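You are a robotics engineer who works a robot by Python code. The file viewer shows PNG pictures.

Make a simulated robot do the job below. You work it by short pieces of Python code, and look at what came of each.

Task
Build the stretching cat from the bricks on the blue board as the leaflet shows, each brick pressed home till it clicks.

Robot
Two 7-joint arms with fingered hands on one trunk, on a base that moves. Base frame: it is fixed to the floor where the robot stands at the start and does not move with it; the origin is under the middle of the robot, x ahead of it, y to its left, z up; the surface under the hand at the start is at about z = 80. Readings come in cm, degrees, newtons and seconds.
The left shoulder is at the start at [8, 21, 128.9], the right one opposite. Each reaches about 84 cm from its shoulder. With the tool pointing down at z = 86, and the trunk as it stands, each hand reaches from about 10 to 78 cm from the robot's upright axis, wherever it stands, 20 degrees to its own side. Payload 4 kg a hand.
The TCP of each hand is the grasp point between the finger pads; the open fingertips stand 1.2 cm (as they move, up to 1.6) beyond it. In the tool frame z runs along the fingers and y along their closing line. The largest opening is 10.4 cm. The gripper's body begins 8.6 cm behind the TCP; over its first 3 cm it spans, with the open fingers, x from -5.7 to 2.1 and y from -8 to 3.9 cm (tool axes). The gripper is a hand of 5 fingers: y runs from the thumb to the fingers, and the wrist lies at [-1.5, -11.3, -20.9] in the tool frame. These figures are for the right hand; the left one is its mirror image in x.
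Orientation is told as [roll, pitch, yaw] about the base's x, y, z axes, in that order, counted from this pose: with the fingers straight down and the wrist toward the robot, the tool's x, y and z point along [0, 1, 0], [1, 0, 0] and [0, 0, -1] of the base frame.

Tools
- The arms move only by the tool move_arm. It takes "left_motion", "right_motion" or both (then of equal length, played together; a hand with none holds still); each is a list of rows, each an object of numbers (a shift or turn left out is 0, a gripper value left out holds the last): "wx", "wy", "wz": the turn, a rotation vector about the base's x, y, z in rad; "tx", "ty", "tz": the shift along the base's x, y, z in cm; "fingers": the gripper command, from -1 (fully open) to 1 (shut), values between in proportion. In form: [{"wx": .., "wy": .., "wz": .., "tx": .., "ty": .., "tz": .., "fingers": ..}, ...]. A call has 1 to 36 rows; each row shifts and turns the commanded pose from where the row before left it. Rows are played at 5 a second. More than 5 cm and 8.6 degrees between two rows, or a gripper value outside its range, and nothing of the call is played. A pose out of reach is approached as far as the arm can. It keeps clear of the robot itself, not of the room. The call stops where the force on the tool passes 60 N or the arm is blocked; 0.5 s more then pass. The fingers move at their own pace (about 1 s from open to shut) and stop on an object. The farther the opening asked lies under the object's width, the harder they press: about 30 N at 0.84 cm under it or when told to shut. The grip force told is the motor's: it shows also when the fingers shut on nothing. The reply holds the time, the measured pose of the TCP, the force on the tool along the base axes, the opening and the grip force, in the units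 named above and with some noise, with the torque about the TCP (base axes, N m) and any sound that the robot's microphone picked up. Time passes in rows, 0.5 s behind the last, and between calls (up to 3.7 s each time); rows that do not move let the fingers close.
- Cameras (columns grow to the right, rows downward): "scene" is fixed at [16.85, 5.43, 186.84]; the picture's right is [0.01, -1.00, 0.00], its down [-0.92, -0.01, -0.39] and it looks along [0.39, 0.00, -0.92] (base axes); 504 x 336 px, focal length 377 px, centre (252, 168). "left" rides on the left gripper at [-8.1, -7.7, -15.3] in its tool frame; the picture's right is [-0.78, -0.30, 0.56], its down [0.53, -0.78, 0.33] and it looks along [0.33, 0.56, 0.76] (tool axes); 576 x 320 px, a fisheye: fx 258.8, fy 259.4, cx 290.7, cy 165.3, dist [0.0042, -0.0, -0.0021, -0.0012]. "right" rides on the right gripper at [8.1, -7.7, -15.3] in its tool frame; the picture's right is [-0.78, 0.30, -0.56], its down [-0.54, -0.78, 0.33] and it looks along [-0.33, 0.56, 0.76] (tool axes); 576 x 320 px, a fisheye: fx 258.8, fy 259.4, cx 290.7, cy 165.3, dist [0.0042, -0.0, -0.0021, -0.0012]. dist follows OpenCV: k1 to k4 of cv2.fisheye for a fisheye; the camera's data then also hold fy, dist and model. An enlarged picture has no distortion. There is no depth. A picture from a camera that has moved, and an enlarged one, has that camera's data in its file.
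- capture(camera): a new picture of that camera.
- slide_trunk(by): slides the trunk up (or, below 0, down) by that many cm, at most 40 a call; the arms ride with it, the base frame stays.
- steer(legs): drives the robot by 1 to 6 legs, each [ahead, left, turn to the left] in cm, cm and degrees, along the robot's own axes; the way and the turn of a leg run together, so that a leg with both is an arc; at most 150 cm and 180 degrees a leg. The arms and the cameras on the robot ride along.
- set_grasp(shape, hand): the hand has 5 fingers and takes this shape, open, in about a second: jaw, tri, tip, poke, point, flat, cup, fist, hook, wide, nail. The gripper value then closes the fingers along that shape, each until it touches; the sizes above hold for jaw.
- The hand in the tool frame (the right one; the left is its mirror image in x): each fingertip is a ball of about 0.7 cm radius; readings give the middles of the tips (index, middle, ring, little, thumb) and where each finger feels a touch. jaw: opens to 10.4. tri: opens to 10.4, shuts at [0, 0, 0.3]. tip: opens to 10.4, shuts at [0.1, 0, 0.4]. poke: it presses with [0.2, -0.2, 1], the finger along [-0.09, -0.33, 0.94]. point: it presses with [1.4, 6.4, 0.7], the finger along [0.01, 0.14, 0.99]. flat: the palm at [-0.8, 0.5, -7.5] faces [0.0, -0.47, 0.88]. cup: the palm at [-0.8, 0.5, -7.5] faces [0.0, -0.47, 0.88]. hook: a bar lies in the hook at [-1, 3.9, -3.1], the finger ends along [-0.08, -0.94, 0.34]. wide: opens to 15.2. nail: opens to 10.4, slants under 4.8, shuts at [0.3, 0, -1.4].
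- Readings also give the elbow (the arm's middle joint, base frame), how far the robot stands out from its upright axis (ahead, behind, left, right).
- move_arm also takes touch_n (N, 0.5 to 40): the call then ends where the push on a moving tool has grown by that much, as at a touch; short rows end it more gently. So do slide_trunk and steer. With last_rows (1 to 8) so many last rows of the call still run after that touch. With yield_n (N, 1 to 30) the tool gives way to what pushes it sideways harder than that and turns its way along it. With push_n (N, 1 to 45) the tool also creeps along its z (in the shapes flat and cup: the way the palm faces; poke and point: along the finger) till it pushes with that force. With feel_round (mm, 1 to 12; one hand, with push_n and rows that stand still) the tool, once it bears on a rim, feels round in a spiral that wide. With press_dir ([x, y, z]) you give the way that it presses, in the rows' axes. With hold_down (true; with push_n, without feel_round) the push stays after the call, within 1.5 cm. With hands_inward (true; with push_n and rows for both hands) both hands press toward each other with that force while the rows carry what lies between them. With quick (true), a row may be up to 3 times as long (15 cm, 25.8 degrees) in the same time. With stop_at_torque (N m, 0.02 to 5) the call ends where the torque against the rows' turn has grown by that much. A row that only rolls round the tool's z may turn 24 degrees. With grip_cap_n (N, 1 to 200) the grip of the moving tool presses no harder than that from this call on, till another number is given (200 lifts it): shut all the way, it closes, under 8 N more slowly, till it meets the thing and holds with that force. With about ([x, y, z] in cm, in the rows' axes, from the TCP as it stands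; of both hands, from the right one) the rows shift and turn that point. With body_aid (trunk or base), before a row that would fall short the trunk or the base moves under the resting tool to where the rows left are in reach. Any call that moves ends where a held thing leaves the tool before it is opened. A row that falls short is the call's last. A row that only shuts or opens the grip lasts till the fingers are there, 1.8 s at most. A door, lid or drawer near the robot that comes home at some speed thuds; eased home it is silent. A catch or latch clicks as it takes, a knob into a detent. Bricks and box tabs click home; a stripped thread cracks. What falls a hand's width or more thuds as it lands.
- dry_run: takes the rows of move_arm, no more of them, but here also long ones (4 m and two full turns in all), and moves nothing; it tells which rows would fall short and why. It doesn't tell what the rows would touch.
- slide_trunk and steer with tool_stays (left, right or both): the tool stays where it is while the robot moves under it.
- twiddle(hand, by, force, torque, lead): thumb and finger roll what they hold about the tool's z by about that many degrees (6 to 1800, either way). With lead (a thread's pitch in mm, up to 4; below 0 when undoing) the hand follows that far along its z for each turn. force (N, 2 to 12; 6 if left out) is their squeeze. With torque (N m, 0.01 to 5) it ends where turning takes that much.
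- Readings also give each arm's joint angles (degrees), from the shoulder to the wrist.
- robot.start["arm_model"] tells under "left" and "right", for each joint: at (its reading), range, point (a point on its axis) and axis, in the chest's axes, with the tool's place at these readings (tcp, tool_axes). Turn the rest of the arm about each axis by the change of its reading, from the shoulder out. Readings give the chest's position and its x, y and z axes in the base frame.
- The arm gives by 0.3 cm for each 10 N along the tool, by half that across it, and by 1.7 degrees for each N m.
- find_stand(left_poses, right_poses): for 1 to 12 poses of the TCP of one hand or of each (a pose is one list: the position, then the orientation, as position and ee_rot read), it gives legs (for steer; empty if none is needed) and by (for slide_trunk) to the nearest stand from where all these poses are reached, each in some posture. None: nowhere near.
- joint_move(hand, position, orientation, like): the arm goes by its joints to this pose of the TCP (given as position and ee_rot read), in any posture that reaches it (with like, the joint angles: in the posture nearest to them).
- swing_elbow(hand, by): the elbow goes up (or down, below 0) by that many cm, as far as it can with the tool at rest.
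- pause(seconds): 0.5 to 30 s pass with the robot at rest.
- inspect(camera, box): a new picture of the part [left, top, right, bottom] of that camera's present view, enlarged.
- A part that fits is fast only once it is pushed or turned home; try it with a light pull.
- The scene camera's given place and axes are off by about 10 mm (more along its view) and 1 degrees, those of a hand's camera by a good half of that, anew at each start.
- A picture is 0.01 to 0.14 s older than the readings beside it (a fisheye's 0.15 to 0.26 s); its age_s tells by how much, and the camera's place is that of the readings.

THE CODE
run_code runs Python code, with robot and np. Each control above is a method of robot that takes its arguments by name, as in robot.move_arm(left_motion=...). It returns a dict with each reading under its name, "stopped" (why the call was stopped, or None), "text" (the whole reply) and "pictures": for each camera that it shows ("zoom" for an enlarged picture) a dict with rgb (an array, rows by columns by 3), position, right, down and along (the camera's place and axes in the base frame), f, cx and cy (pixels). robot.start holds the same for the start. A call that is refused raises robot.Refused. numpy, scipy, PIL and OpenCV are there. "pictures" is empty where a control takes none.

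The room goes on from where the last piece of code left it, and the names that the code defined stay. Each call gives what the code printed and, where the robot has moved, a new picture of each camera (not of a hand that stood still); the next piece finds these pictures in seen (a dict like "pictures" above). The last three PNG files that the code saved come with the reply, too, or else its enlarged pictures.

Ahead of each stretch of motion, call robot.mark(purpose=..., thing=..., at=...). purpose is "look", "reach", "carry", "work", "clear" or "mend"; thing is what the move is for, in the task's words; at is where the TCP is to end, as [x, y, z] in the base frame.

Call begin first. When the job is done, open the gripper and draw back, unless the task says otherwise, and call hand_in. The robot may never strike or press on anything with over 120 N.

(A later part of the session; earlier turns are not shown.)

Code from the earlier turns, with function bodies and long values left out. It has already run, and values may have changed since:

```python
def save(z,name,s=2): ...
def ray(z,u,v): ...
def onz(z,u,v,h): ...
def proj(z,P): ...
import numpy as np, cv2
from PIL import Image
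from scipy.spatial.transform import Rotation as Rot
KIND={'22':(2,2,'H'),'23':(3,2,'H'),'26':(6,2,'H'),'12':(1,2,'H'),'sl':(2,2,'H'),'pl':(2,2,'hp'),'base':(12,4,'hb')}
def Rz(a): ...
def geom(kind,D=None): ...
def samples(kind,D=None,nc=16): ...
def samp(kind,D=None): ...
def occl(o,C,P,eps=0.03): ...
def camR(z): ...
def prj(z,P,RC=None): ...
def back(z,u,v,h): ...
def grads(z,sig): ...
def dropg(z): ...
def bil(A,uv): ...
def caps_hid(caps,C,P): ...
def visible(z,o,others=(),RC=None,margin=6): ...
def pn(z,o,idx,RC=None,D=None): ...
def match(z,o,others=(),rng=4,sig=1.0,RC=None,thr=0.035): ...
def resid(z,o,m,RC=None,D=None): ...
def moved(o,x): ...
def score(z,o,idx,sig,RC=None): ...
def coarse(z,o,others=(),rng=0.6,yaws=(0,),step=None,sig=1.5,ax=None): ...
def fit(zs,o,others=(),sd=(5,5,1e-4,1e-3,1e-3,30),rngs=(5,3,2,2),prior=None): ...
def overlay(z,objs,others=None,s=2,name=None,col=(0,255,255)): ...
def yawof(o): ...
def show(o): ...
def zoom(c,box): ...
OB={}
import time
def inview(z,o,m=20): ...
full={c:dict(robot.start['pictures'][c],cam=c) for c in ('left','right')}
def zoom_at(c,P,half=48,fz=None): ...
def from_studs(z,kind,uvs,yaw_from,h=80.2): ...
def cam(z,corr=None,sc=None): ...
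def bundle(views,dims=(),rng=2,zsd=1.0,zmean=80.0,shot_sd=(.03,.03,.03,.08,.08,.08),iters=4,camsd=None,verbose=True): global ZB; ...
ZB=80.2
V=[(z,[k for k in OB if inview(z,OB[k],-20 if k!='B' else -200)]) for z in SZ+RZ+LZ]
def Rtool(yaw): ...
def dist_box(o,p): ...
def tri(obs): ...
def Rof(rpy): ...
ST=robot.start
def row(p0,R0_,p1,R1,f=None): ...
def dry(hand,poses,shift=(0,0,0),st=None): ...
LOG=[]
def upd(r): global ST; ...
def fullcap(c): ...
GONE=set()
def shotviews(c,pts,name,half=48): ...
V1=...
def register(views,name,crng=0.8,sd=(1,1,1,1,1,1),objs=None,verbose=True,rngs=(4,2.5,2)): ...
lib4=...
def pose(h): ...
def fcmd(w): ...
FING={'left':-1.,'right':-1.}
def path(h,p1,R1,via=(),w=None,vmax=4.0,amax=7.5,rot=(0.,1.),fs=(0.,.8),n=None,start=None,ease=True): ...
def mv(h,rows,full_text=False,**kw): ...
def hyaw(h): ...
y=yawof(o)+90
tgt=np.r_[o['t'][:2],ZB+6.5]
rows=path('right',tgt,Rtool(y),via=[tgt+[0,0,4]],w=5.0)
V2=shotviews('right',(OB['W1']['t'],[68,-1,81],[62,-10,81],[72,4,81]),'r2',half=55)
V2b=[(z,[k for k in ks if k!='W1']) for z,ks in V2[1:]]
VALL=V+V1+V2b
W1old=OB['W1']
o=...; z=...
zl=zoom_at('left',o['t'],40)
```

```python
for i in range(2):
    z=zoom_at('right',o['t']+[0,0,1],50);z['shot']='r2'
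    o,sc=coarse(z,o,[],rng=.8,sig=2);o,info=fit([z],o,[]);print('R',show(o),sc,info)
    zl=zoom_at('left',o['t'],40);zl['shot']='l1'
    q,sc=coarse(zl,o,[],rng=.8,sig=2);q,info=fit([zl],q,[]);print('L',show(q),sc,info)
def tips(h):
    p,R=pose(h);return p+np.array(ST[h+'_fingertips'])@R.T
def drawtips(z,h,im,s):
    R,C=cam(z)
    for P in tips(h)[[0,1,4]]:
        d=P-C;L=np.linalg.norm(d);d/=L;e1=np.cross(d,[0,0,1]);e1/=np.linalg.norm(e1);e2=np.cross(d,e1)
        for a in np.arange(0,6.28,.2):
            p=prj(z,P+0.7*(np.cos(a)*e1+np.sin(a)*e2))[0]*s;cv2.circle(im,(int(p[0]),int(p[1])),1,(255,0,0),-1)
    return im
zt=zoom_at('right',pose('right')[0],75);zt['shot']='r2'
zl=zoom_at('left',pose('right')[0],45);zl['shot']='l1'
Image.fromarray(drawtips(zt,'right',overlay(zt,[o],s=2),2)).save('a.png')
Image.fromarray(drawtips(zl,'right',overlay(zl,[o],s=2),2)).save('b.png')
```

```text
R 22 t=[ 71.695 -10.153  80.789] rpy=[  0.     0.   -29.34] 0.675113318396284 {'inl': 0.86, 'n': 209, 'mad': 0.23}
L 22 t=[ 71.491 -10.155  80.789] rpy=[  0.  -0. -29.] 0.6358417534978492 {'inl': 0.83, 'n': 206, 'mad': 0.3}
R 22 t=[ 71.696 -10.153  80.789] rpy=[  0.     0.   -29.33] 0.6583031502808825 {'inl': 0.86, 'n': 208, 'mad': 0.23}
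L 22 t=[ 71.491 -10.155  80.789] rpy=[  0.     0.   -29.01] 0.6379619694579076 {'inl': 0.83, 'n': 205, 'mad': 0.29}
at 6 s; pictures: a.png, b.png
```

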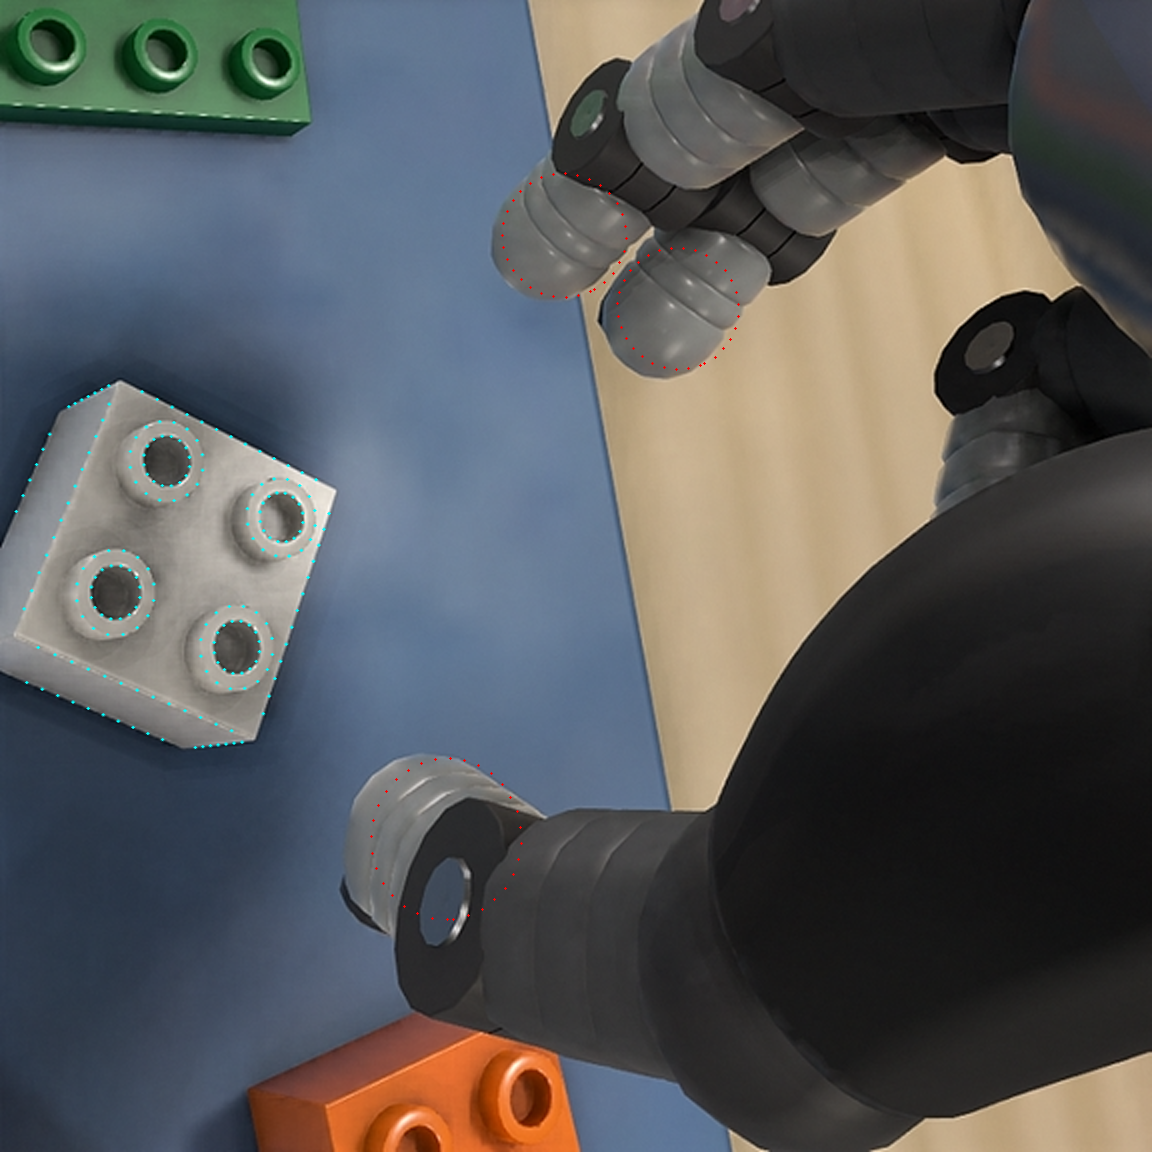

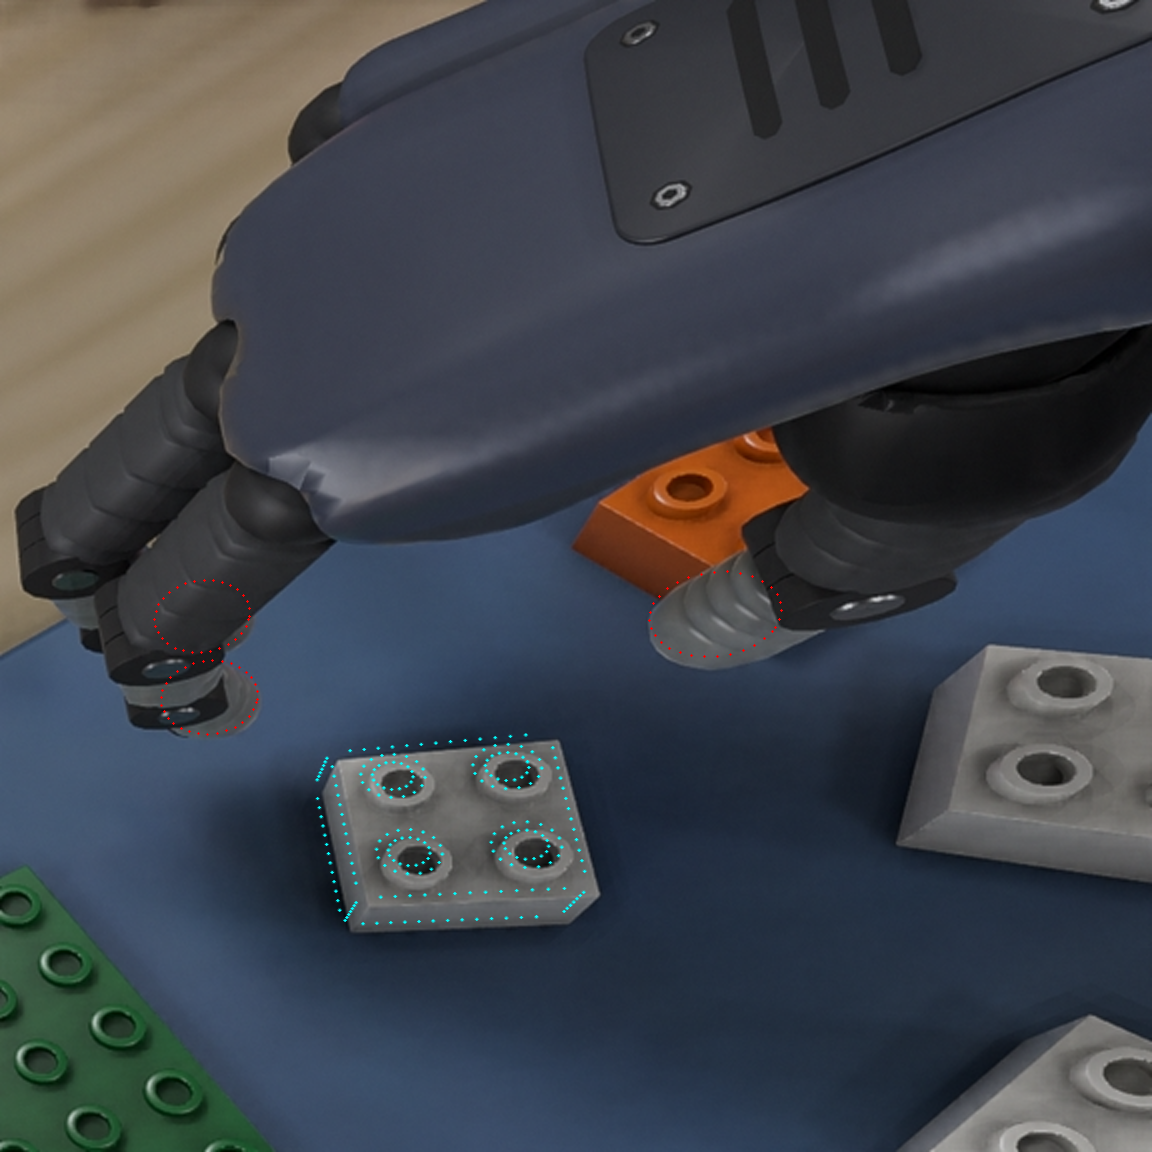

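```python
r=upd(robot.pause(seconds=0.5));print(r['t'],r['right_position'],r['right_ee_rot'],r['right_contact_force'])
V2c=shotviews('right',(o['t']+[-1,0,1],[68,-1,81],[62,-10,81],[72,4,81]),'r2c',half=55)
register([(z,[k for k in ks if k!='W1']) for z,ks in V2c[1:]],'r2c')
z=V2c[0][0]
o,sc=coarse(z,o,[],rng=2.5,yaws=(-8,-4,0,4,8),sig=2.5);o,sc=coarse(z,o,[],rng=.4,yaws=(-2,0,2),sig=1.5);o,info=fit([z],o,[]);print('R',show(o),sc,info)
fullcap('left');zl=zoom_at('left',o['t'],40);zl['shot']='l1'
q,sc=coarse(zl,o,[],rng=.8,sig=2);q,info=fit([zl],q,[]);print('L',show(q),sc,info)
Image.fromarray(np.hstack([overlay(z,[o],s=1),overlay(zl,[o,OB['O2']],s=1)])).save('a.png')
```

```text
6.7 [73.66, -10.53, 87.2] [0.1, 0.1, 56.8] [0.6, 0.2, 0.0]
register r2c [-0.001 -0.033 -0.046  0.081  0.017 -0.011] mad 0.29 n 2355 inl 0.91
R 22 t=[69.129 -9.801 80.789] rpy=[  0.     0.   -31.76] 0.6848296461683689 {'inl': 0.91, 'n': 214, 'mad': 0.22}
L 22 t=[69.12  -9.825 80.789] rpy=[  0.     0.   -31.86] 0.6921175840064262 {'inl': 0.91, 'n': 214, 'mad': 0.26}
at 7 s; pictures: scene, a.png
```

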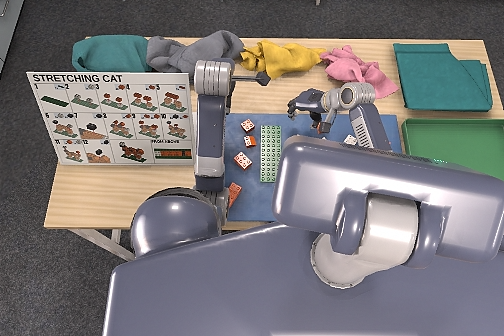

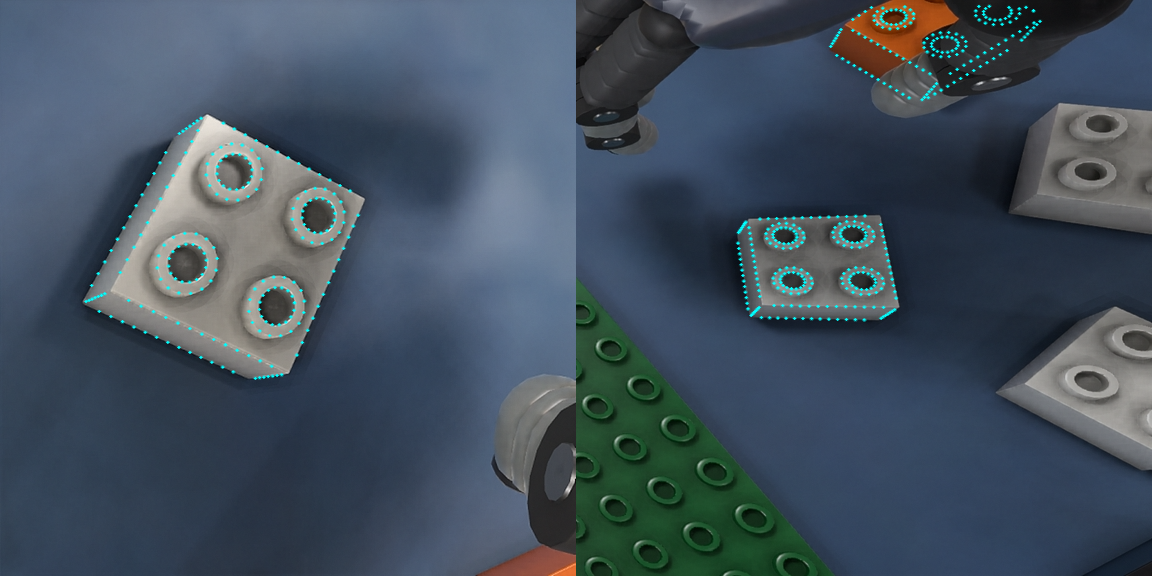

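```python
OB['W1']=o;y=yawof(o)+90
tgt=np.r_[o['t'][:2],82.6]
robot.mark(purpose='reach',thing='white 2x2 brick',at=tgt.tolist())
rows=path('right',tgt,Rtool(y),via=[tgt+[0,0,4.2]],vmax=2.0,rot=(0,.6));print(len(rows))
r=mv('right',rows+[{}])
zt=zoom_at('right',pose('right')[0],60,fz=fullcap('right'))
q,sc=coarse(zt,o,[],rng=.6,sig=2);q,info=fit([zt],q,[]);print('R',show(q),sc,info)
p,R=pose('right');print('in tool',(q['t']-p)@R,ST['right_fingertips'])
Image.fromarray(drawtips(zt,'right',overlay(zt,[q],s=2),2)).save('a.png')
```

```text
6
  right t 8.7 p [69.22, -9.84, 82.63] rot [0.1, -0.1, 58.3] F [0.3, 0.2, -0.4] T [0.0, -0.03, 0.02] w 4.96 g 0.1 stop None
    | right joints allow a turn about the tool's z of: [190.0, -100.0]
R 22 t=[69.197 -9.76  80.789] rpy=[  0.    0.  -31.7] 0.6063405668174932 {'inl': 0.85, 'n': 208, 'mad': 0.25}
in tool [0.059 0.053 1.841] [[0.87, 3.17, 0.41], [-0.82, 3.19, 0.33], [-2.46, -0.66, -5.5], [-3.59, -0.79, -6.06], [0.0, -3.28, 0.3]]
at 9 s; pictures: scene, right, a.png
```

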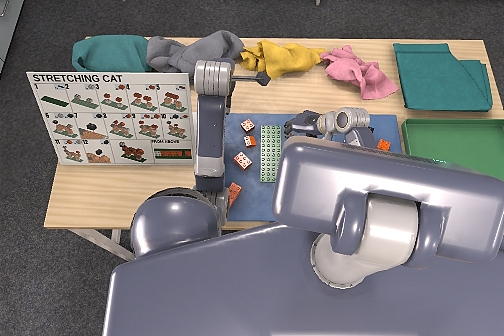

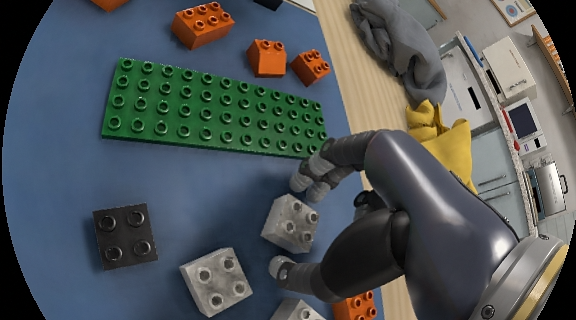

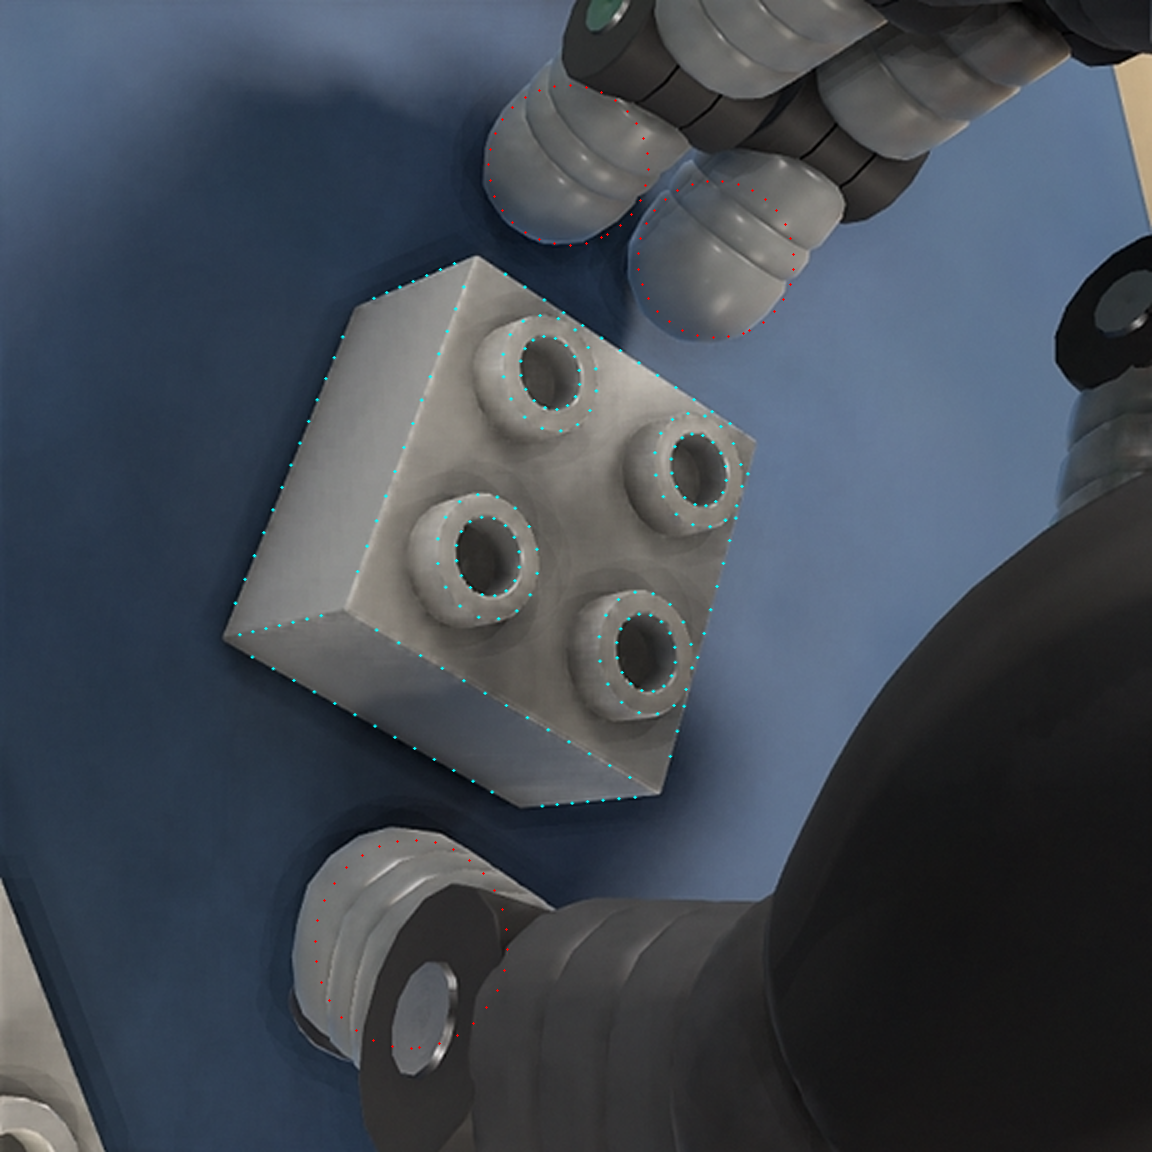

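```python
r=mv('right',[{'fingers':1.0}],full_text=True)
zt=zoom_at('right',pose('right')[0],55,fz=fullcap('right'))
def tipcaps(h,r=0.9):
    return [(P,r) for P in tips(h)[[0,1,4]]]
zt['caps']=tipcaps('right')
q,sc=coarse(zt,q,[],rng=.5,sig=2);q,info=fit([zt],q,[],sd=(5,5,.5,5,5,30));print('R',show(q),sc,info)
p,R=pose('right');print('in tool',(q['t']-p)@R)
Image.fromarray(drawtips(zt,'right',overlay(zt,[q],s=2),2)).save('a.png')
```

```text
t: 10.2
left_position: [72.59, 11.51, 104.38]
left_ee_rot: [0.0, 0.1, 0.1]
left_contact_force: [0.3, -0.1, -0.7]
left_mean force: [-0.01, 0.05, 0.05]
left_wrist_torque: [-0.01, 0.01, 0.05]
left_gripper_width: 10.38
left_grip_force: 0.0
left_shape: jaw
left_fingertips: [[-0.64, 5.82, 0.27], [1.13, 5.99, 0.37], [2.81, 6.03, -0.03], [4.27, 5.72, -1.95], [-0.06, -5.9, 0.24]]
left_joint angles: [-3.9, 31.3, -1.5, 105.2, -2.5, -99.5, 4.2]
left_elbow: [41.93, 15.22, 102.32]
right_position: [69.33, -9.77, 82.96]
right_ee_rot: [0.0, -0.4, 58.4]
right_contact_force: [1.2, 1.2, 2.1]
right_mean force: [0.65, 0.73, 1.38]
right_wrist_torque: [-0.06, 0.03, -0.03]
right_gripper_width: 1.76
right_grip_force: 20.4
right_shape: tri
right_fingertips: [[0.96, 1.37, 0.53], [-0.79, 1.51, 0.52], [-2.46, -0.66, -5.5], [-3.59, -0.79, -6.06], [0.0, -2.37, 0.39]]
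right_touch: [[0.95, 1.12, 0.51], [-0.81, 1.2, 0.48], -, -, [-0.06, -2.01, 0.41]]
right_joint angles: [10.3, 18.7, -25.9, 76.9, 34.9, -67.1, -48.1]
right_elbow: [35.68, -28.43, 99.8]
right joints allow a turn about the tool's z of: [190.0, -100.0]
trunk travel left (down, up): [-66.4, 17.6]
robot x, y, heading: [19.97, -4.93, 0.0]
stands out: [60.2, 27.0, 27.9, 29.0]
chest position: [20.29, -4.94, 128.91]
chest axes: [[1.0, 0.0, -0.0023], [0.0, 1.0, -0.0005], [0.0023, 0.0005, 1.0]]
R 22 t=[68.971 -9.949 80.76 ] rpy=[ -0.12  -0.03 -31.68] 0.5181641583877213 {'inl': 0.82, 'n': 162, 'mad': 0.21}
in tool [ 0.212 -0.356  2.198]
at 10 s; pictures: scene, right, a.png
```

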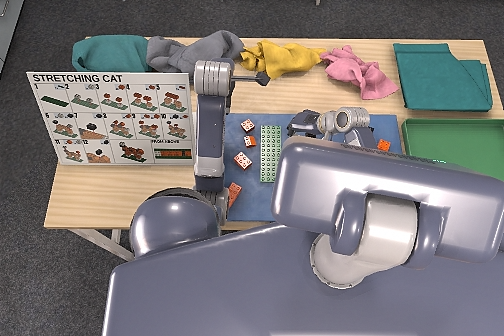

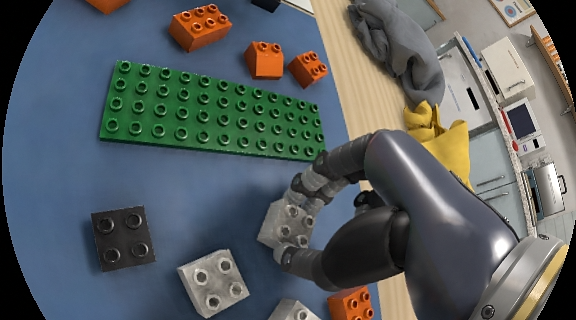

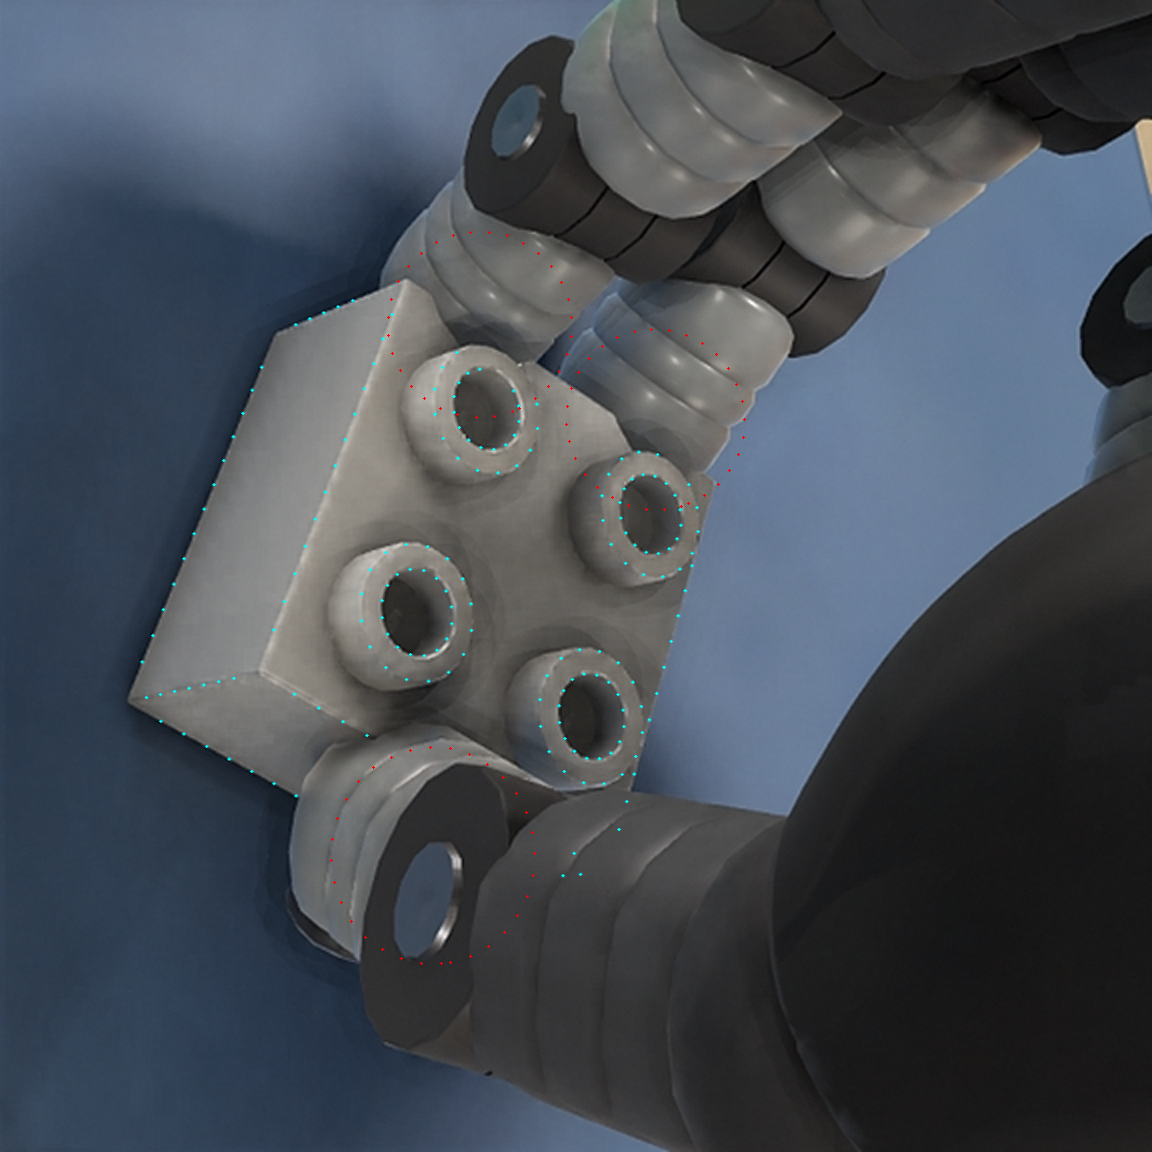

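```python
lib5=r'''
HL=1.92
def slot(kind,uc,layer,yaw=0,B=None):
    B=B or OB['B'];return dict(kind=kind,t=B['t']+B['R']@np.array([(5.5-uc)*1.6,0,0.64+layer*HL]),R=B['R']@Rz(yaw))
def inhand(h,o):
    p,R=pose(h);return dict(kind=o['kind'],t=(o['t']-p)@R,R=R.T@o['R'])
def held(h,g):
    p,R=pose(h);return dict(kind=g['kind'],t=p+R@g['t'],R=R@g['R'])
def toolfor(g,T,up=0):
    R=T['R']@g['R'].T;return T['t']+T['R'][:,2]*up-R@g['t'],R
def symyaw(kind,cur,want=0):
    step={'22':90,'pl':90,'sl':360}.get(kind,180)
    return want+step*np.round((cur-want)/step)
def handcaps(h):
    p,R=pose(h);T=np.array(ST[h+'_fingertips']);s=1 if h=='right' else -1;c=[]
    for i in (0,1):
        if T[i][2]>-2:
            c+=[(T[i],.85),(T[i]+[0,.6,-.9],.9),(T[i]+[0,1.1,-1.8],.95),(T[i]+[0,1.3,-3],1.0),(T[i]+[0,1.3,-4.5],1.1)]
    c+=[(T[4],1.1),(T[4]+[0,-.6,-.9],1.15),(T[4]+[0,-1.0,-2],1.15),(T[4]+[0,-1.3,-3.5],1.3),(T[4]+[0,-1.4,-5.5],1.9)]
    return [(p+R@a,r) for a,r in c]
def rel(a,T):
    return (a['t']-T['t'])@T['R'],Rot.from_matrix(T['R'].T@a['R']).as_euler('xyz',degrees=True)
'''
open('lib5.py','w').write(lib5);exec(lib5)
g=inhand('right',q);GONE.add('W1')
T=slot('22',2.5,0,symyaw('22',yawof(q)+(89-hyaw('right'))))
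p1,R1=toolfor(g,T,up=1.4);p0,_=pose('right');print(p1,show(T))
robot.mark(purpose='carry',thing='white 2x2 brick',at=toolfor(g,T)[0].tolist())
rows=path('right',p1,R1,via=[p0+[0,0,4.0],np.r_[p1[:2],p0[2]+4.0]],vmax=2.5,rot=(.15,.9));print(len(rows))
r=mv('right',rows+[{}]);print(r['right_fingertips'],r.get('right_touch'))
V3=shotviews('right',(pose('right')[0],[64,-1,81],[67,5,81],[60,-9,81]),'r3',half=58)
hq=held('right',g)
for z,ks in V3:z['caps']=handcaps('right')+[(hq['t']+[0,0,1],2.3)]
register(V3,'r3')
Image.fromarray(np.vstack([np.hstack([overlay(z,[OB[k] for k in ks],s=1) for z,ks in V3[i:i+2]]) for i in (0,2)])).save('b.png')
zt=dict(V3[0][0]);zt['caps']=handcaps('right')
q,sc=coarse(zt,hq,[],rng=.5,sig=2);q,info=fit([zt],q,[],sd=(5,5,.5,5,5,30));print('held',show(q),sc,info,'rel',rel(q,T),'in tool',inhand('right',q)['t'])
Image.fromarray(overlay(zt,[q,OB['B']],s=2)).save('a.png')
```

```text
[70.509 -0.625 85.03 ] 22 t=[70.291 -0.958 81.429] rpy=[ 0.    0.   -1.03]
8
  right t 12.2 p [70.43, -0.59, 84.84] rot [0.2, -0.2, 89.1] F [1.0, -0.4, -0.3] T [-0.01, 0.03, 0.01] w 1.2 g 29.8 stop None
    | right_touch: [[0.43, 1.35, 0.45], [-0.29, 1.42, 0.55], -, -, [-0.19, -1.79, 0.36]]
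    | right joints allow a turn about the tool's z of: [140.0, -50.0]
[[0.49, 1.51, 0.36], [-0.55, 1.47, 0.42], [-2.5, -0.5, -6.47], [-3.67, -0.56, -7.0], [-0.23, -1.84, 0.28]] [[0.43, 1.35, 0.45], [-0.29, 1.42, 0.55], None, None, [-0.19, -1.79, 0.36]]
register r3 [ 0.18  -0.089 -0.207 -0.031 -0.105  0.001] mad 0.24 n 3014 inl 0.91
held 22 t=[70.384 -0.933 83.056] rpy=[-2.34  1.61 -1.5 ] 0.2812513584538939 {'inl': 0.43, 'n': 91, 'mad': 0.43} rel (array([0.093, 0.026, 1.627]), array([-2.34 ,  1.612, -0.477])) in tool [ 0.034 -0.35   1.783]
at 12 s; pictures: scene, right, b.png, a.png
```

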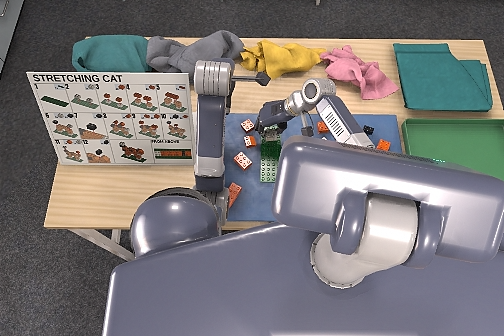

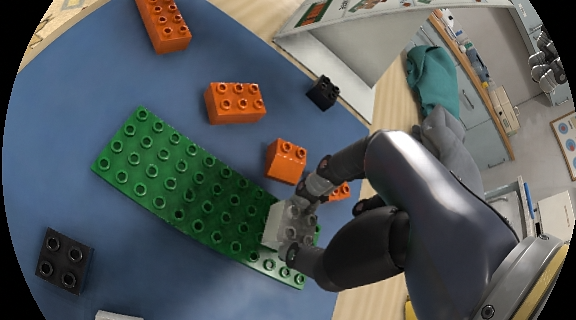

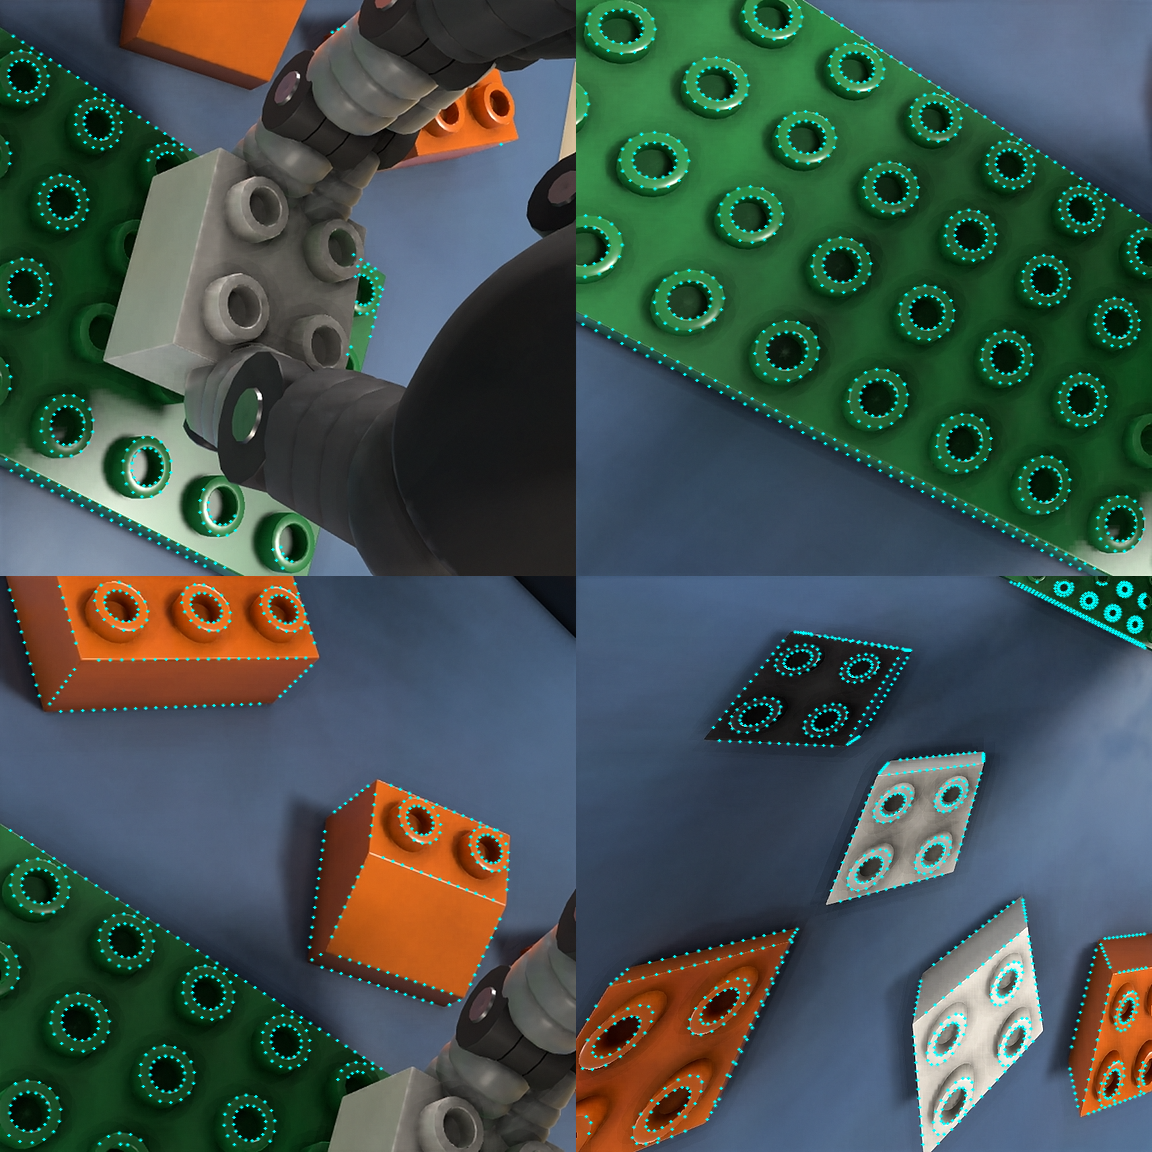

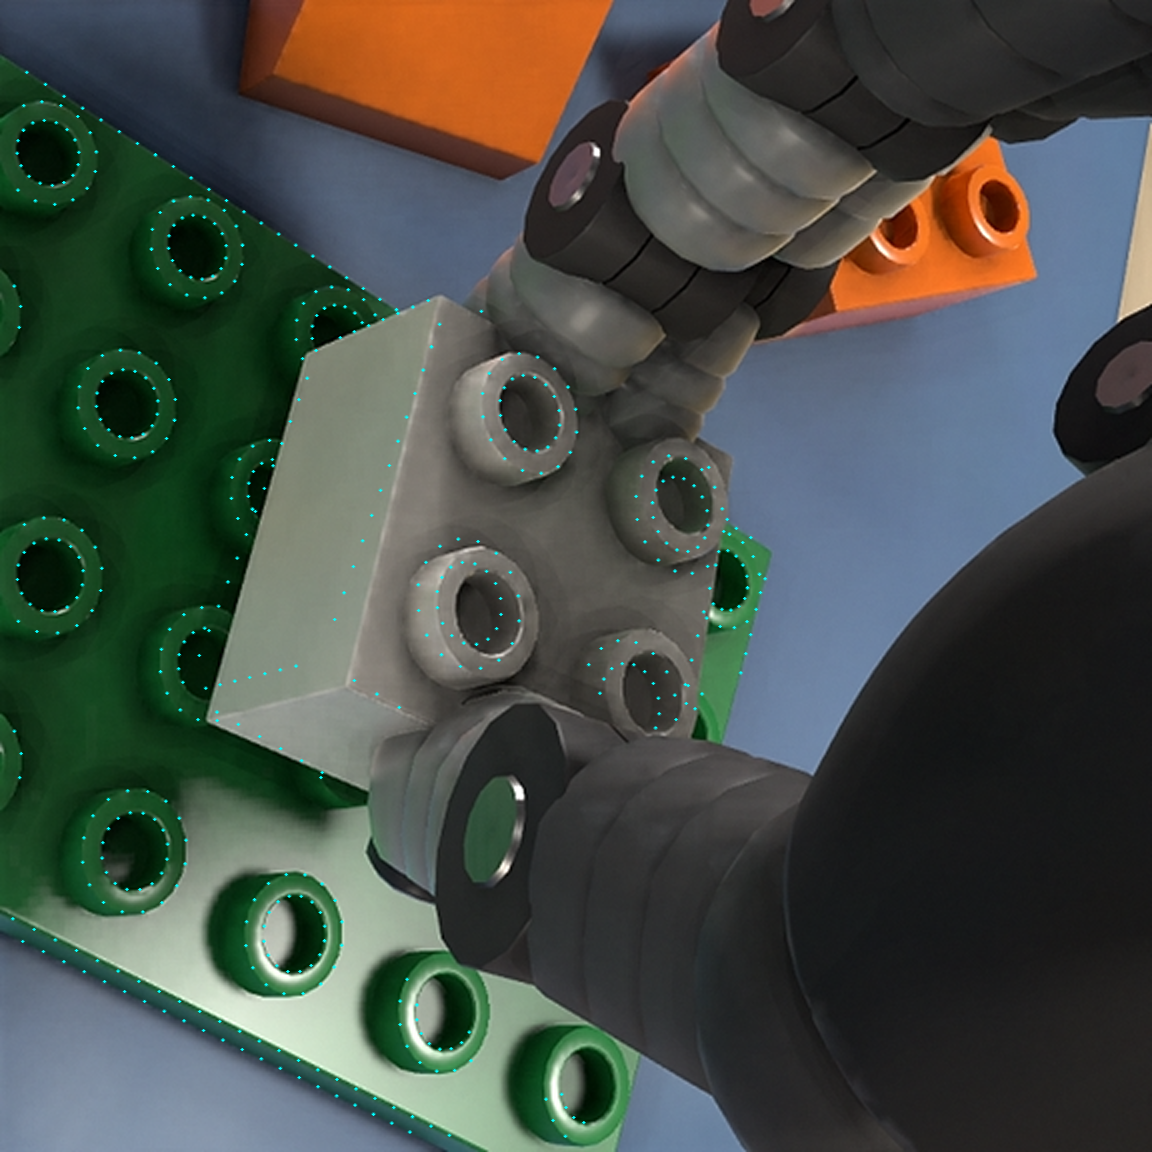

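```python
lib6=r'''
def fit6(zs,o0,others=(),rng=.6,angs=(-8,-4,0,4,8),tilts=(-7,0,7),top=4,sd=(1,1,.5,8,8,15)):
    z=zs[0];R,C=cam(z);d=o0['t']-C;d/=np.linalg.norm(d);e1=np.cross(d,[0,0,1]);e1/=np.linalg.norm(e1);e2=np.cross(d,e1)
    cand=[]
    for a in tilts:
        for b in tilts:
            q,sc=coarse(z,moved(o0,np.array([0,0,0,a,b,0.])),others,rng=rng,yaws=angs,sig=3.0,ax=[e1,e2]);cand.append((sc,q))
    cand.sort(key=lambda c:-c[0]);best=None
    for sc,q in cand[:top]:
        q,info=fit(zs,q,others,sd=sd,rngs=(10,7,5,3,2,2),prior=o0)
        if info and (best is None or info['inl']>best[1]['inl']):best=(q,info)
        if best and best[1]['inl']>.8:break
    return best
'''
open('lib6.py','w').write(lib6);exec(lib6)
t0=time.time()
q,info=fit6([zt],hq);print('held',show(q),info,'rel',rel(q,T),'in tool',inhand('right',q)['t'],time.time()-t0)
Image.fromarray(overlay(zt,[q,OB['B']],s=2)).save('a.png')
fullcap('left');zl=zoom_at('left',q['t']+[0,0,1],40);zl['shot']='l1'
Image.fromarray(overlay(zl,[q,OB['B']],s=2)).save('b.png')
```

```text
held 22 t=[70.405 -0.935 83.158] rpy=[-3.15  1.89  4.11] {'inl': 0.91, 'n': 165, 'mad': 0.24} rel (array([0.114, 0.025, 1.729]), array([-3.149,  1.887,  5.136])) in tool [ 0.014 -0.351  1.681] 1.3297233581542969
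at 12 s; pictures: a.png, b.png
```

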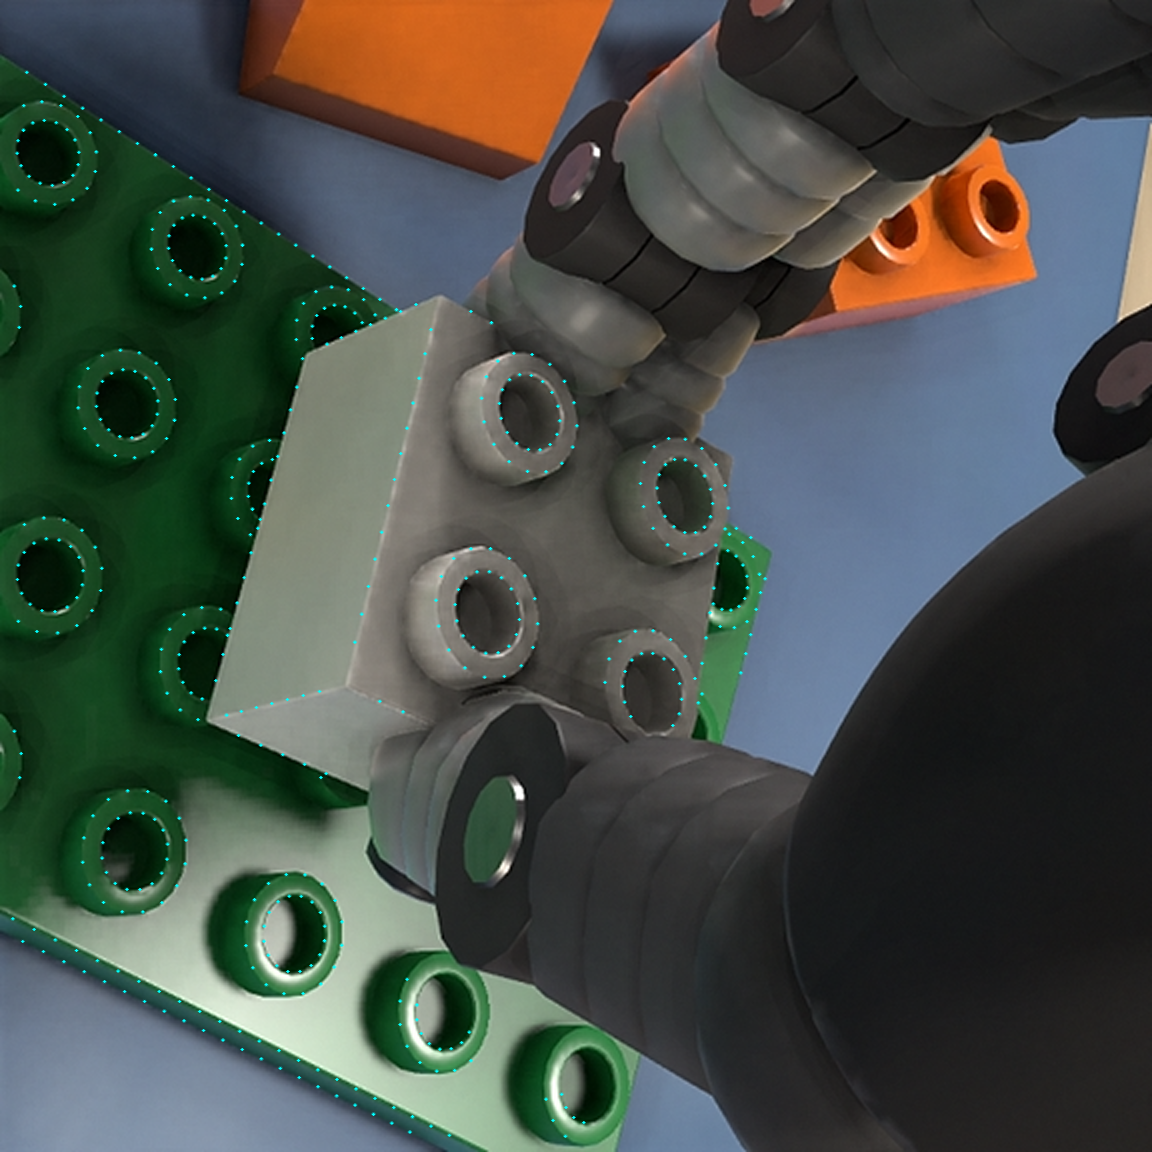

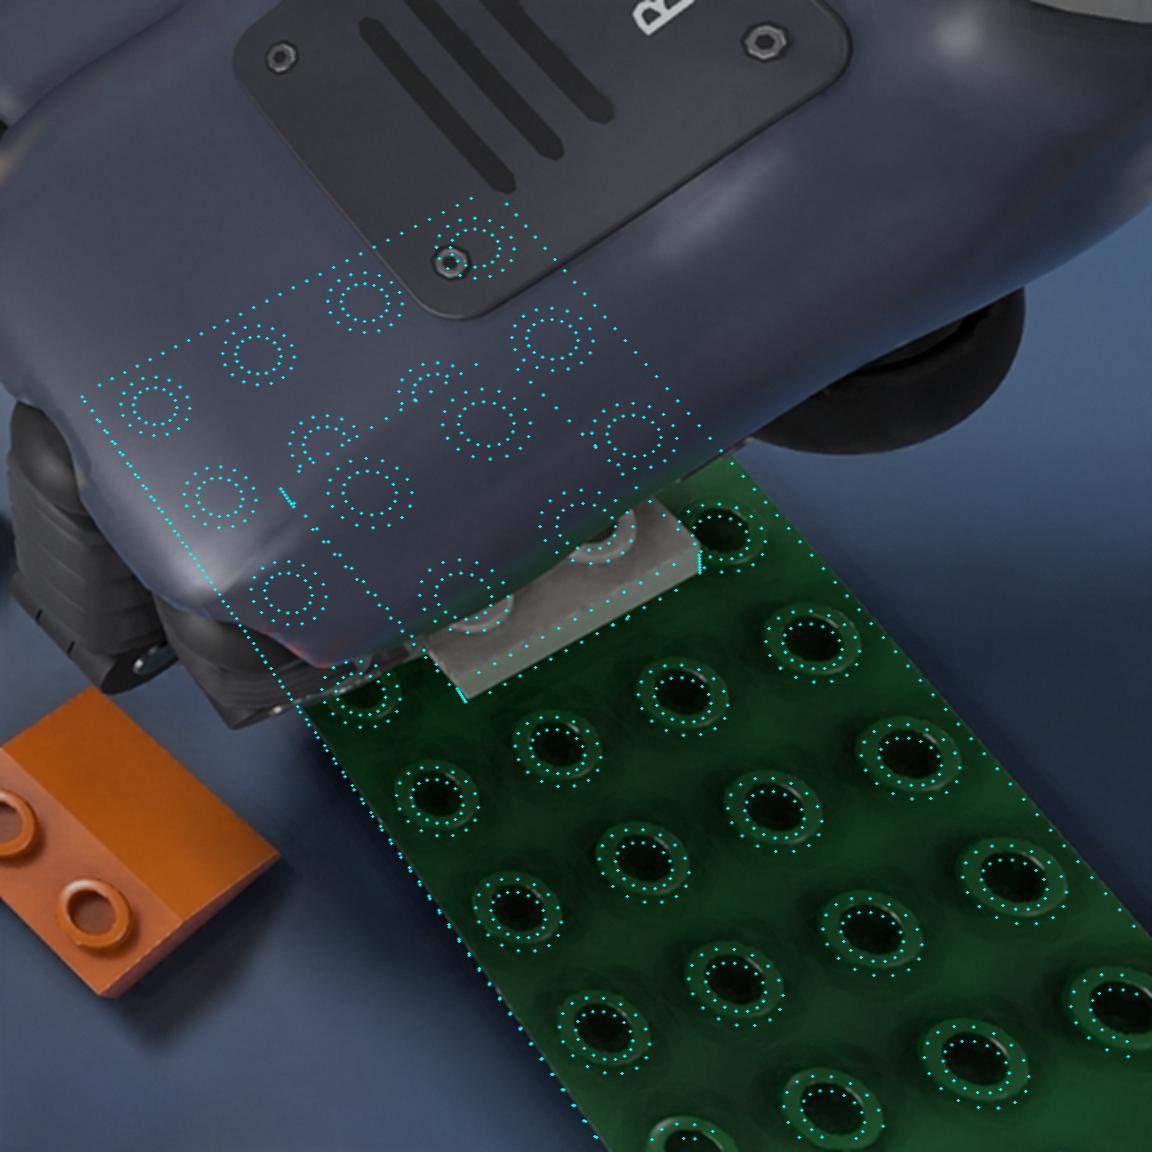

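```python
V2cc=[(z,[k for k in ks if k!='W1']) for z,ks in V2c[1:]]
OB['W1']=W1old
VALL=V+V1+V2b+V2cc+V3[:3]
bundle(VALL,rng=2,iters=3,zsd=.7,shot_sd=(.05,.05,.05,.08,.08,.08))
for z,_ in VALL:dropg(z)
print(show(OB['B']))
q,info=fit6([zt],moved(q,np.zeros(6)),tilts=(0,),angs=(0,));T=slot('22',2.5,0,0);print('rel',rel(q,T),info)
def corr_rows(h,q,T,up,n=3):
    """rows that take the held brick q onto T, up cm above it"""
    p,R=pose(h);g=inhand(h,q);p1,R1=toolfor(g,T,up);return path(h,p1,R1,n=n,ease=False)
rows=corr_rows('right',q,T,0.8);print(rows[0])
r=mv('right',rows+[{},{}]);print(r['right_fingertips'],r.get('right_touch'))
NSH=[10]
def look(h,g,T,struct,extra=None,img='a.png',**kw):
    """one shot of the hand camera: the held brick g (tool frame) against the work"""
    NSH[0]+=1;name=h[0]+str(NSH[0]);hq=held(h,g);fullcap(h)
    z0=zoom_at(h,hq['t']+[0,0,0.8],52);z0['shot']=name
    objs=dict(struct);vs=[]
    pts=extra if extra is not None else [OB['B']['t']+OB['B']['R']@np.array([np.clip((T['t']-OB['B']['t'])@OB['B']['R'][:,0]-3.5,-6.5,6),0,0.8])]
    for z in [z0]+[zoom_at(h,p,55) for p in pts]:
        z=dict(z);z['shot']=name;z['caps']=handcaps(h)+[(hq['t']+hq['R']@[x,0,1.1],2.2) for x in np.arange(KIND[g['kind']][0]-1 or 1)*1.6-max(KIND[g['kind']][0]-2,0)*.8];z['present']=list(objs)
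        vs.append((z,list(objs)))
    register(vs,name,crng=.5,objs=objs,sd=(.5,.5,.5,.3,.3,.3))
    z0['caps']=handcaps(h)
    q,info=fit6([z0],hq,**kw);d,a=rel(q,T)
    print('held rel',d,a,info,'in tool',inhand(h,q)['t'])
    if img:Image.fromarray(np.hstack([overlay(z0,[q]+list(objs.values()),s=1.5),overlay(vs[-1][0],list(objs.values()),s=1.5)])).save(img)
    return q,info
g=inhand('right',held('right',g)) 
STR={'B':OB['B']}
p_,R_=np.array(LOG[-2]['right_position']),Rof(LOG[-2]['right_ee_rot']);g=dict(kind='22',t=(q['t']-p_)@R_,R=R_.T@q['R'])
q,info=look('right',g,T,STR)
```

```text
mad 0.247 blocks 147 ZB 80.763 +- 0.28
scene [-0.199  0.539 -0.909 -0.026  0.539  0.445] [0.115 0.143 0.26  0.044 0.063 0.119]
left [ 0.128 -0.087 -0.399  0.038  0.129  0.414] [0.163 0.11  0.218 0.093 0.077 0.113]
right [-0.783 -0.705  0.48  -0.091  0.435 -0.88 ] [0.161 0.104 0.216 0.082 0.059 0.104]
shot l0 [ 0.019  0.047 -0.037 -0.054  0.033  0.004]
shot l1 [-0.017 -0.049  0.033  0.055 -0.029  0.009]
shot r0 [-0.052 -0.013  0.139  0.028 -0.029 -0.054]
shot r1 [ 0.01   0.031 -0.071 -0.1    0.006 -0.024]
shot r2 [-0.051  0.035  0.077  0.005  0.043  0.046]
shot r2c [-0.022 -0.01   0.009  0.062 -0.011  0.002]
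shot r3 [ 0.103 -0.054 -0.149  0.002  0.005  0.003]
base t=[65.488 -0.886 80.763] rpy=[ 0.    0.   -1.07]
rel (array([0.113, 0.026, 1.719]), array([-3.031,  1.831,  5.151])) {'inl': 0.91, 'n': 166, 'mad': 0.24}
{'tx': -0.04596293312005173, 'ty': -0.039571070268098696, 'tz': -0.3004231676129052, 'wx': 0.01791386485127658, 'wy': -0.010185577894718995, 'wz': -0.030238568978553357}
  right t 13.3 p [70.35, -0.91, 83.93] rot [-1.8, -3.5, 84.1] F [-0.2, -0.1, 0.1] T [0.0, 0.0, -0.02] w 1.2 g 29.9 stop None
    | left_mean force: [-0.01, -0.37, 0.13]
    | right_mean force: [0.16, -0.09, 0.28]
    | right_touch: [[0.42, 1.34, 0.43], [-0.25, 1.35, 0.7], -, -, [-0.18, -1.78, 0.31]]
    | right joints allow a turn about the tool's z of: [150.0, -60.0]
[[0.49, 1.51, 0.36], [-0.55, 1.47, 0.42], [-2.5, -0.5, -6.47], [-3.67, -0.56, -7.0], [-0.23, -1.84, 0.28]] [[0.42, 1.34, 0.43], [-0.25, 1.35, 0.7], None, None, [-0.18, -1.78, 0.31]]
register r11 [0.015 0.045 0.122 0.003 0.057 0.08 ] mad 0.3 n 977 inl 0.88
held rel [ 0.   -0.17  0.69] [ 0.045 -0.292  0.158] {'inl': 0.85, 'n': 158, 'mad': 0.23} in tool [ 0.098 -0.353  1.817]
at 13 s; pictures: scene, right, a.png
```

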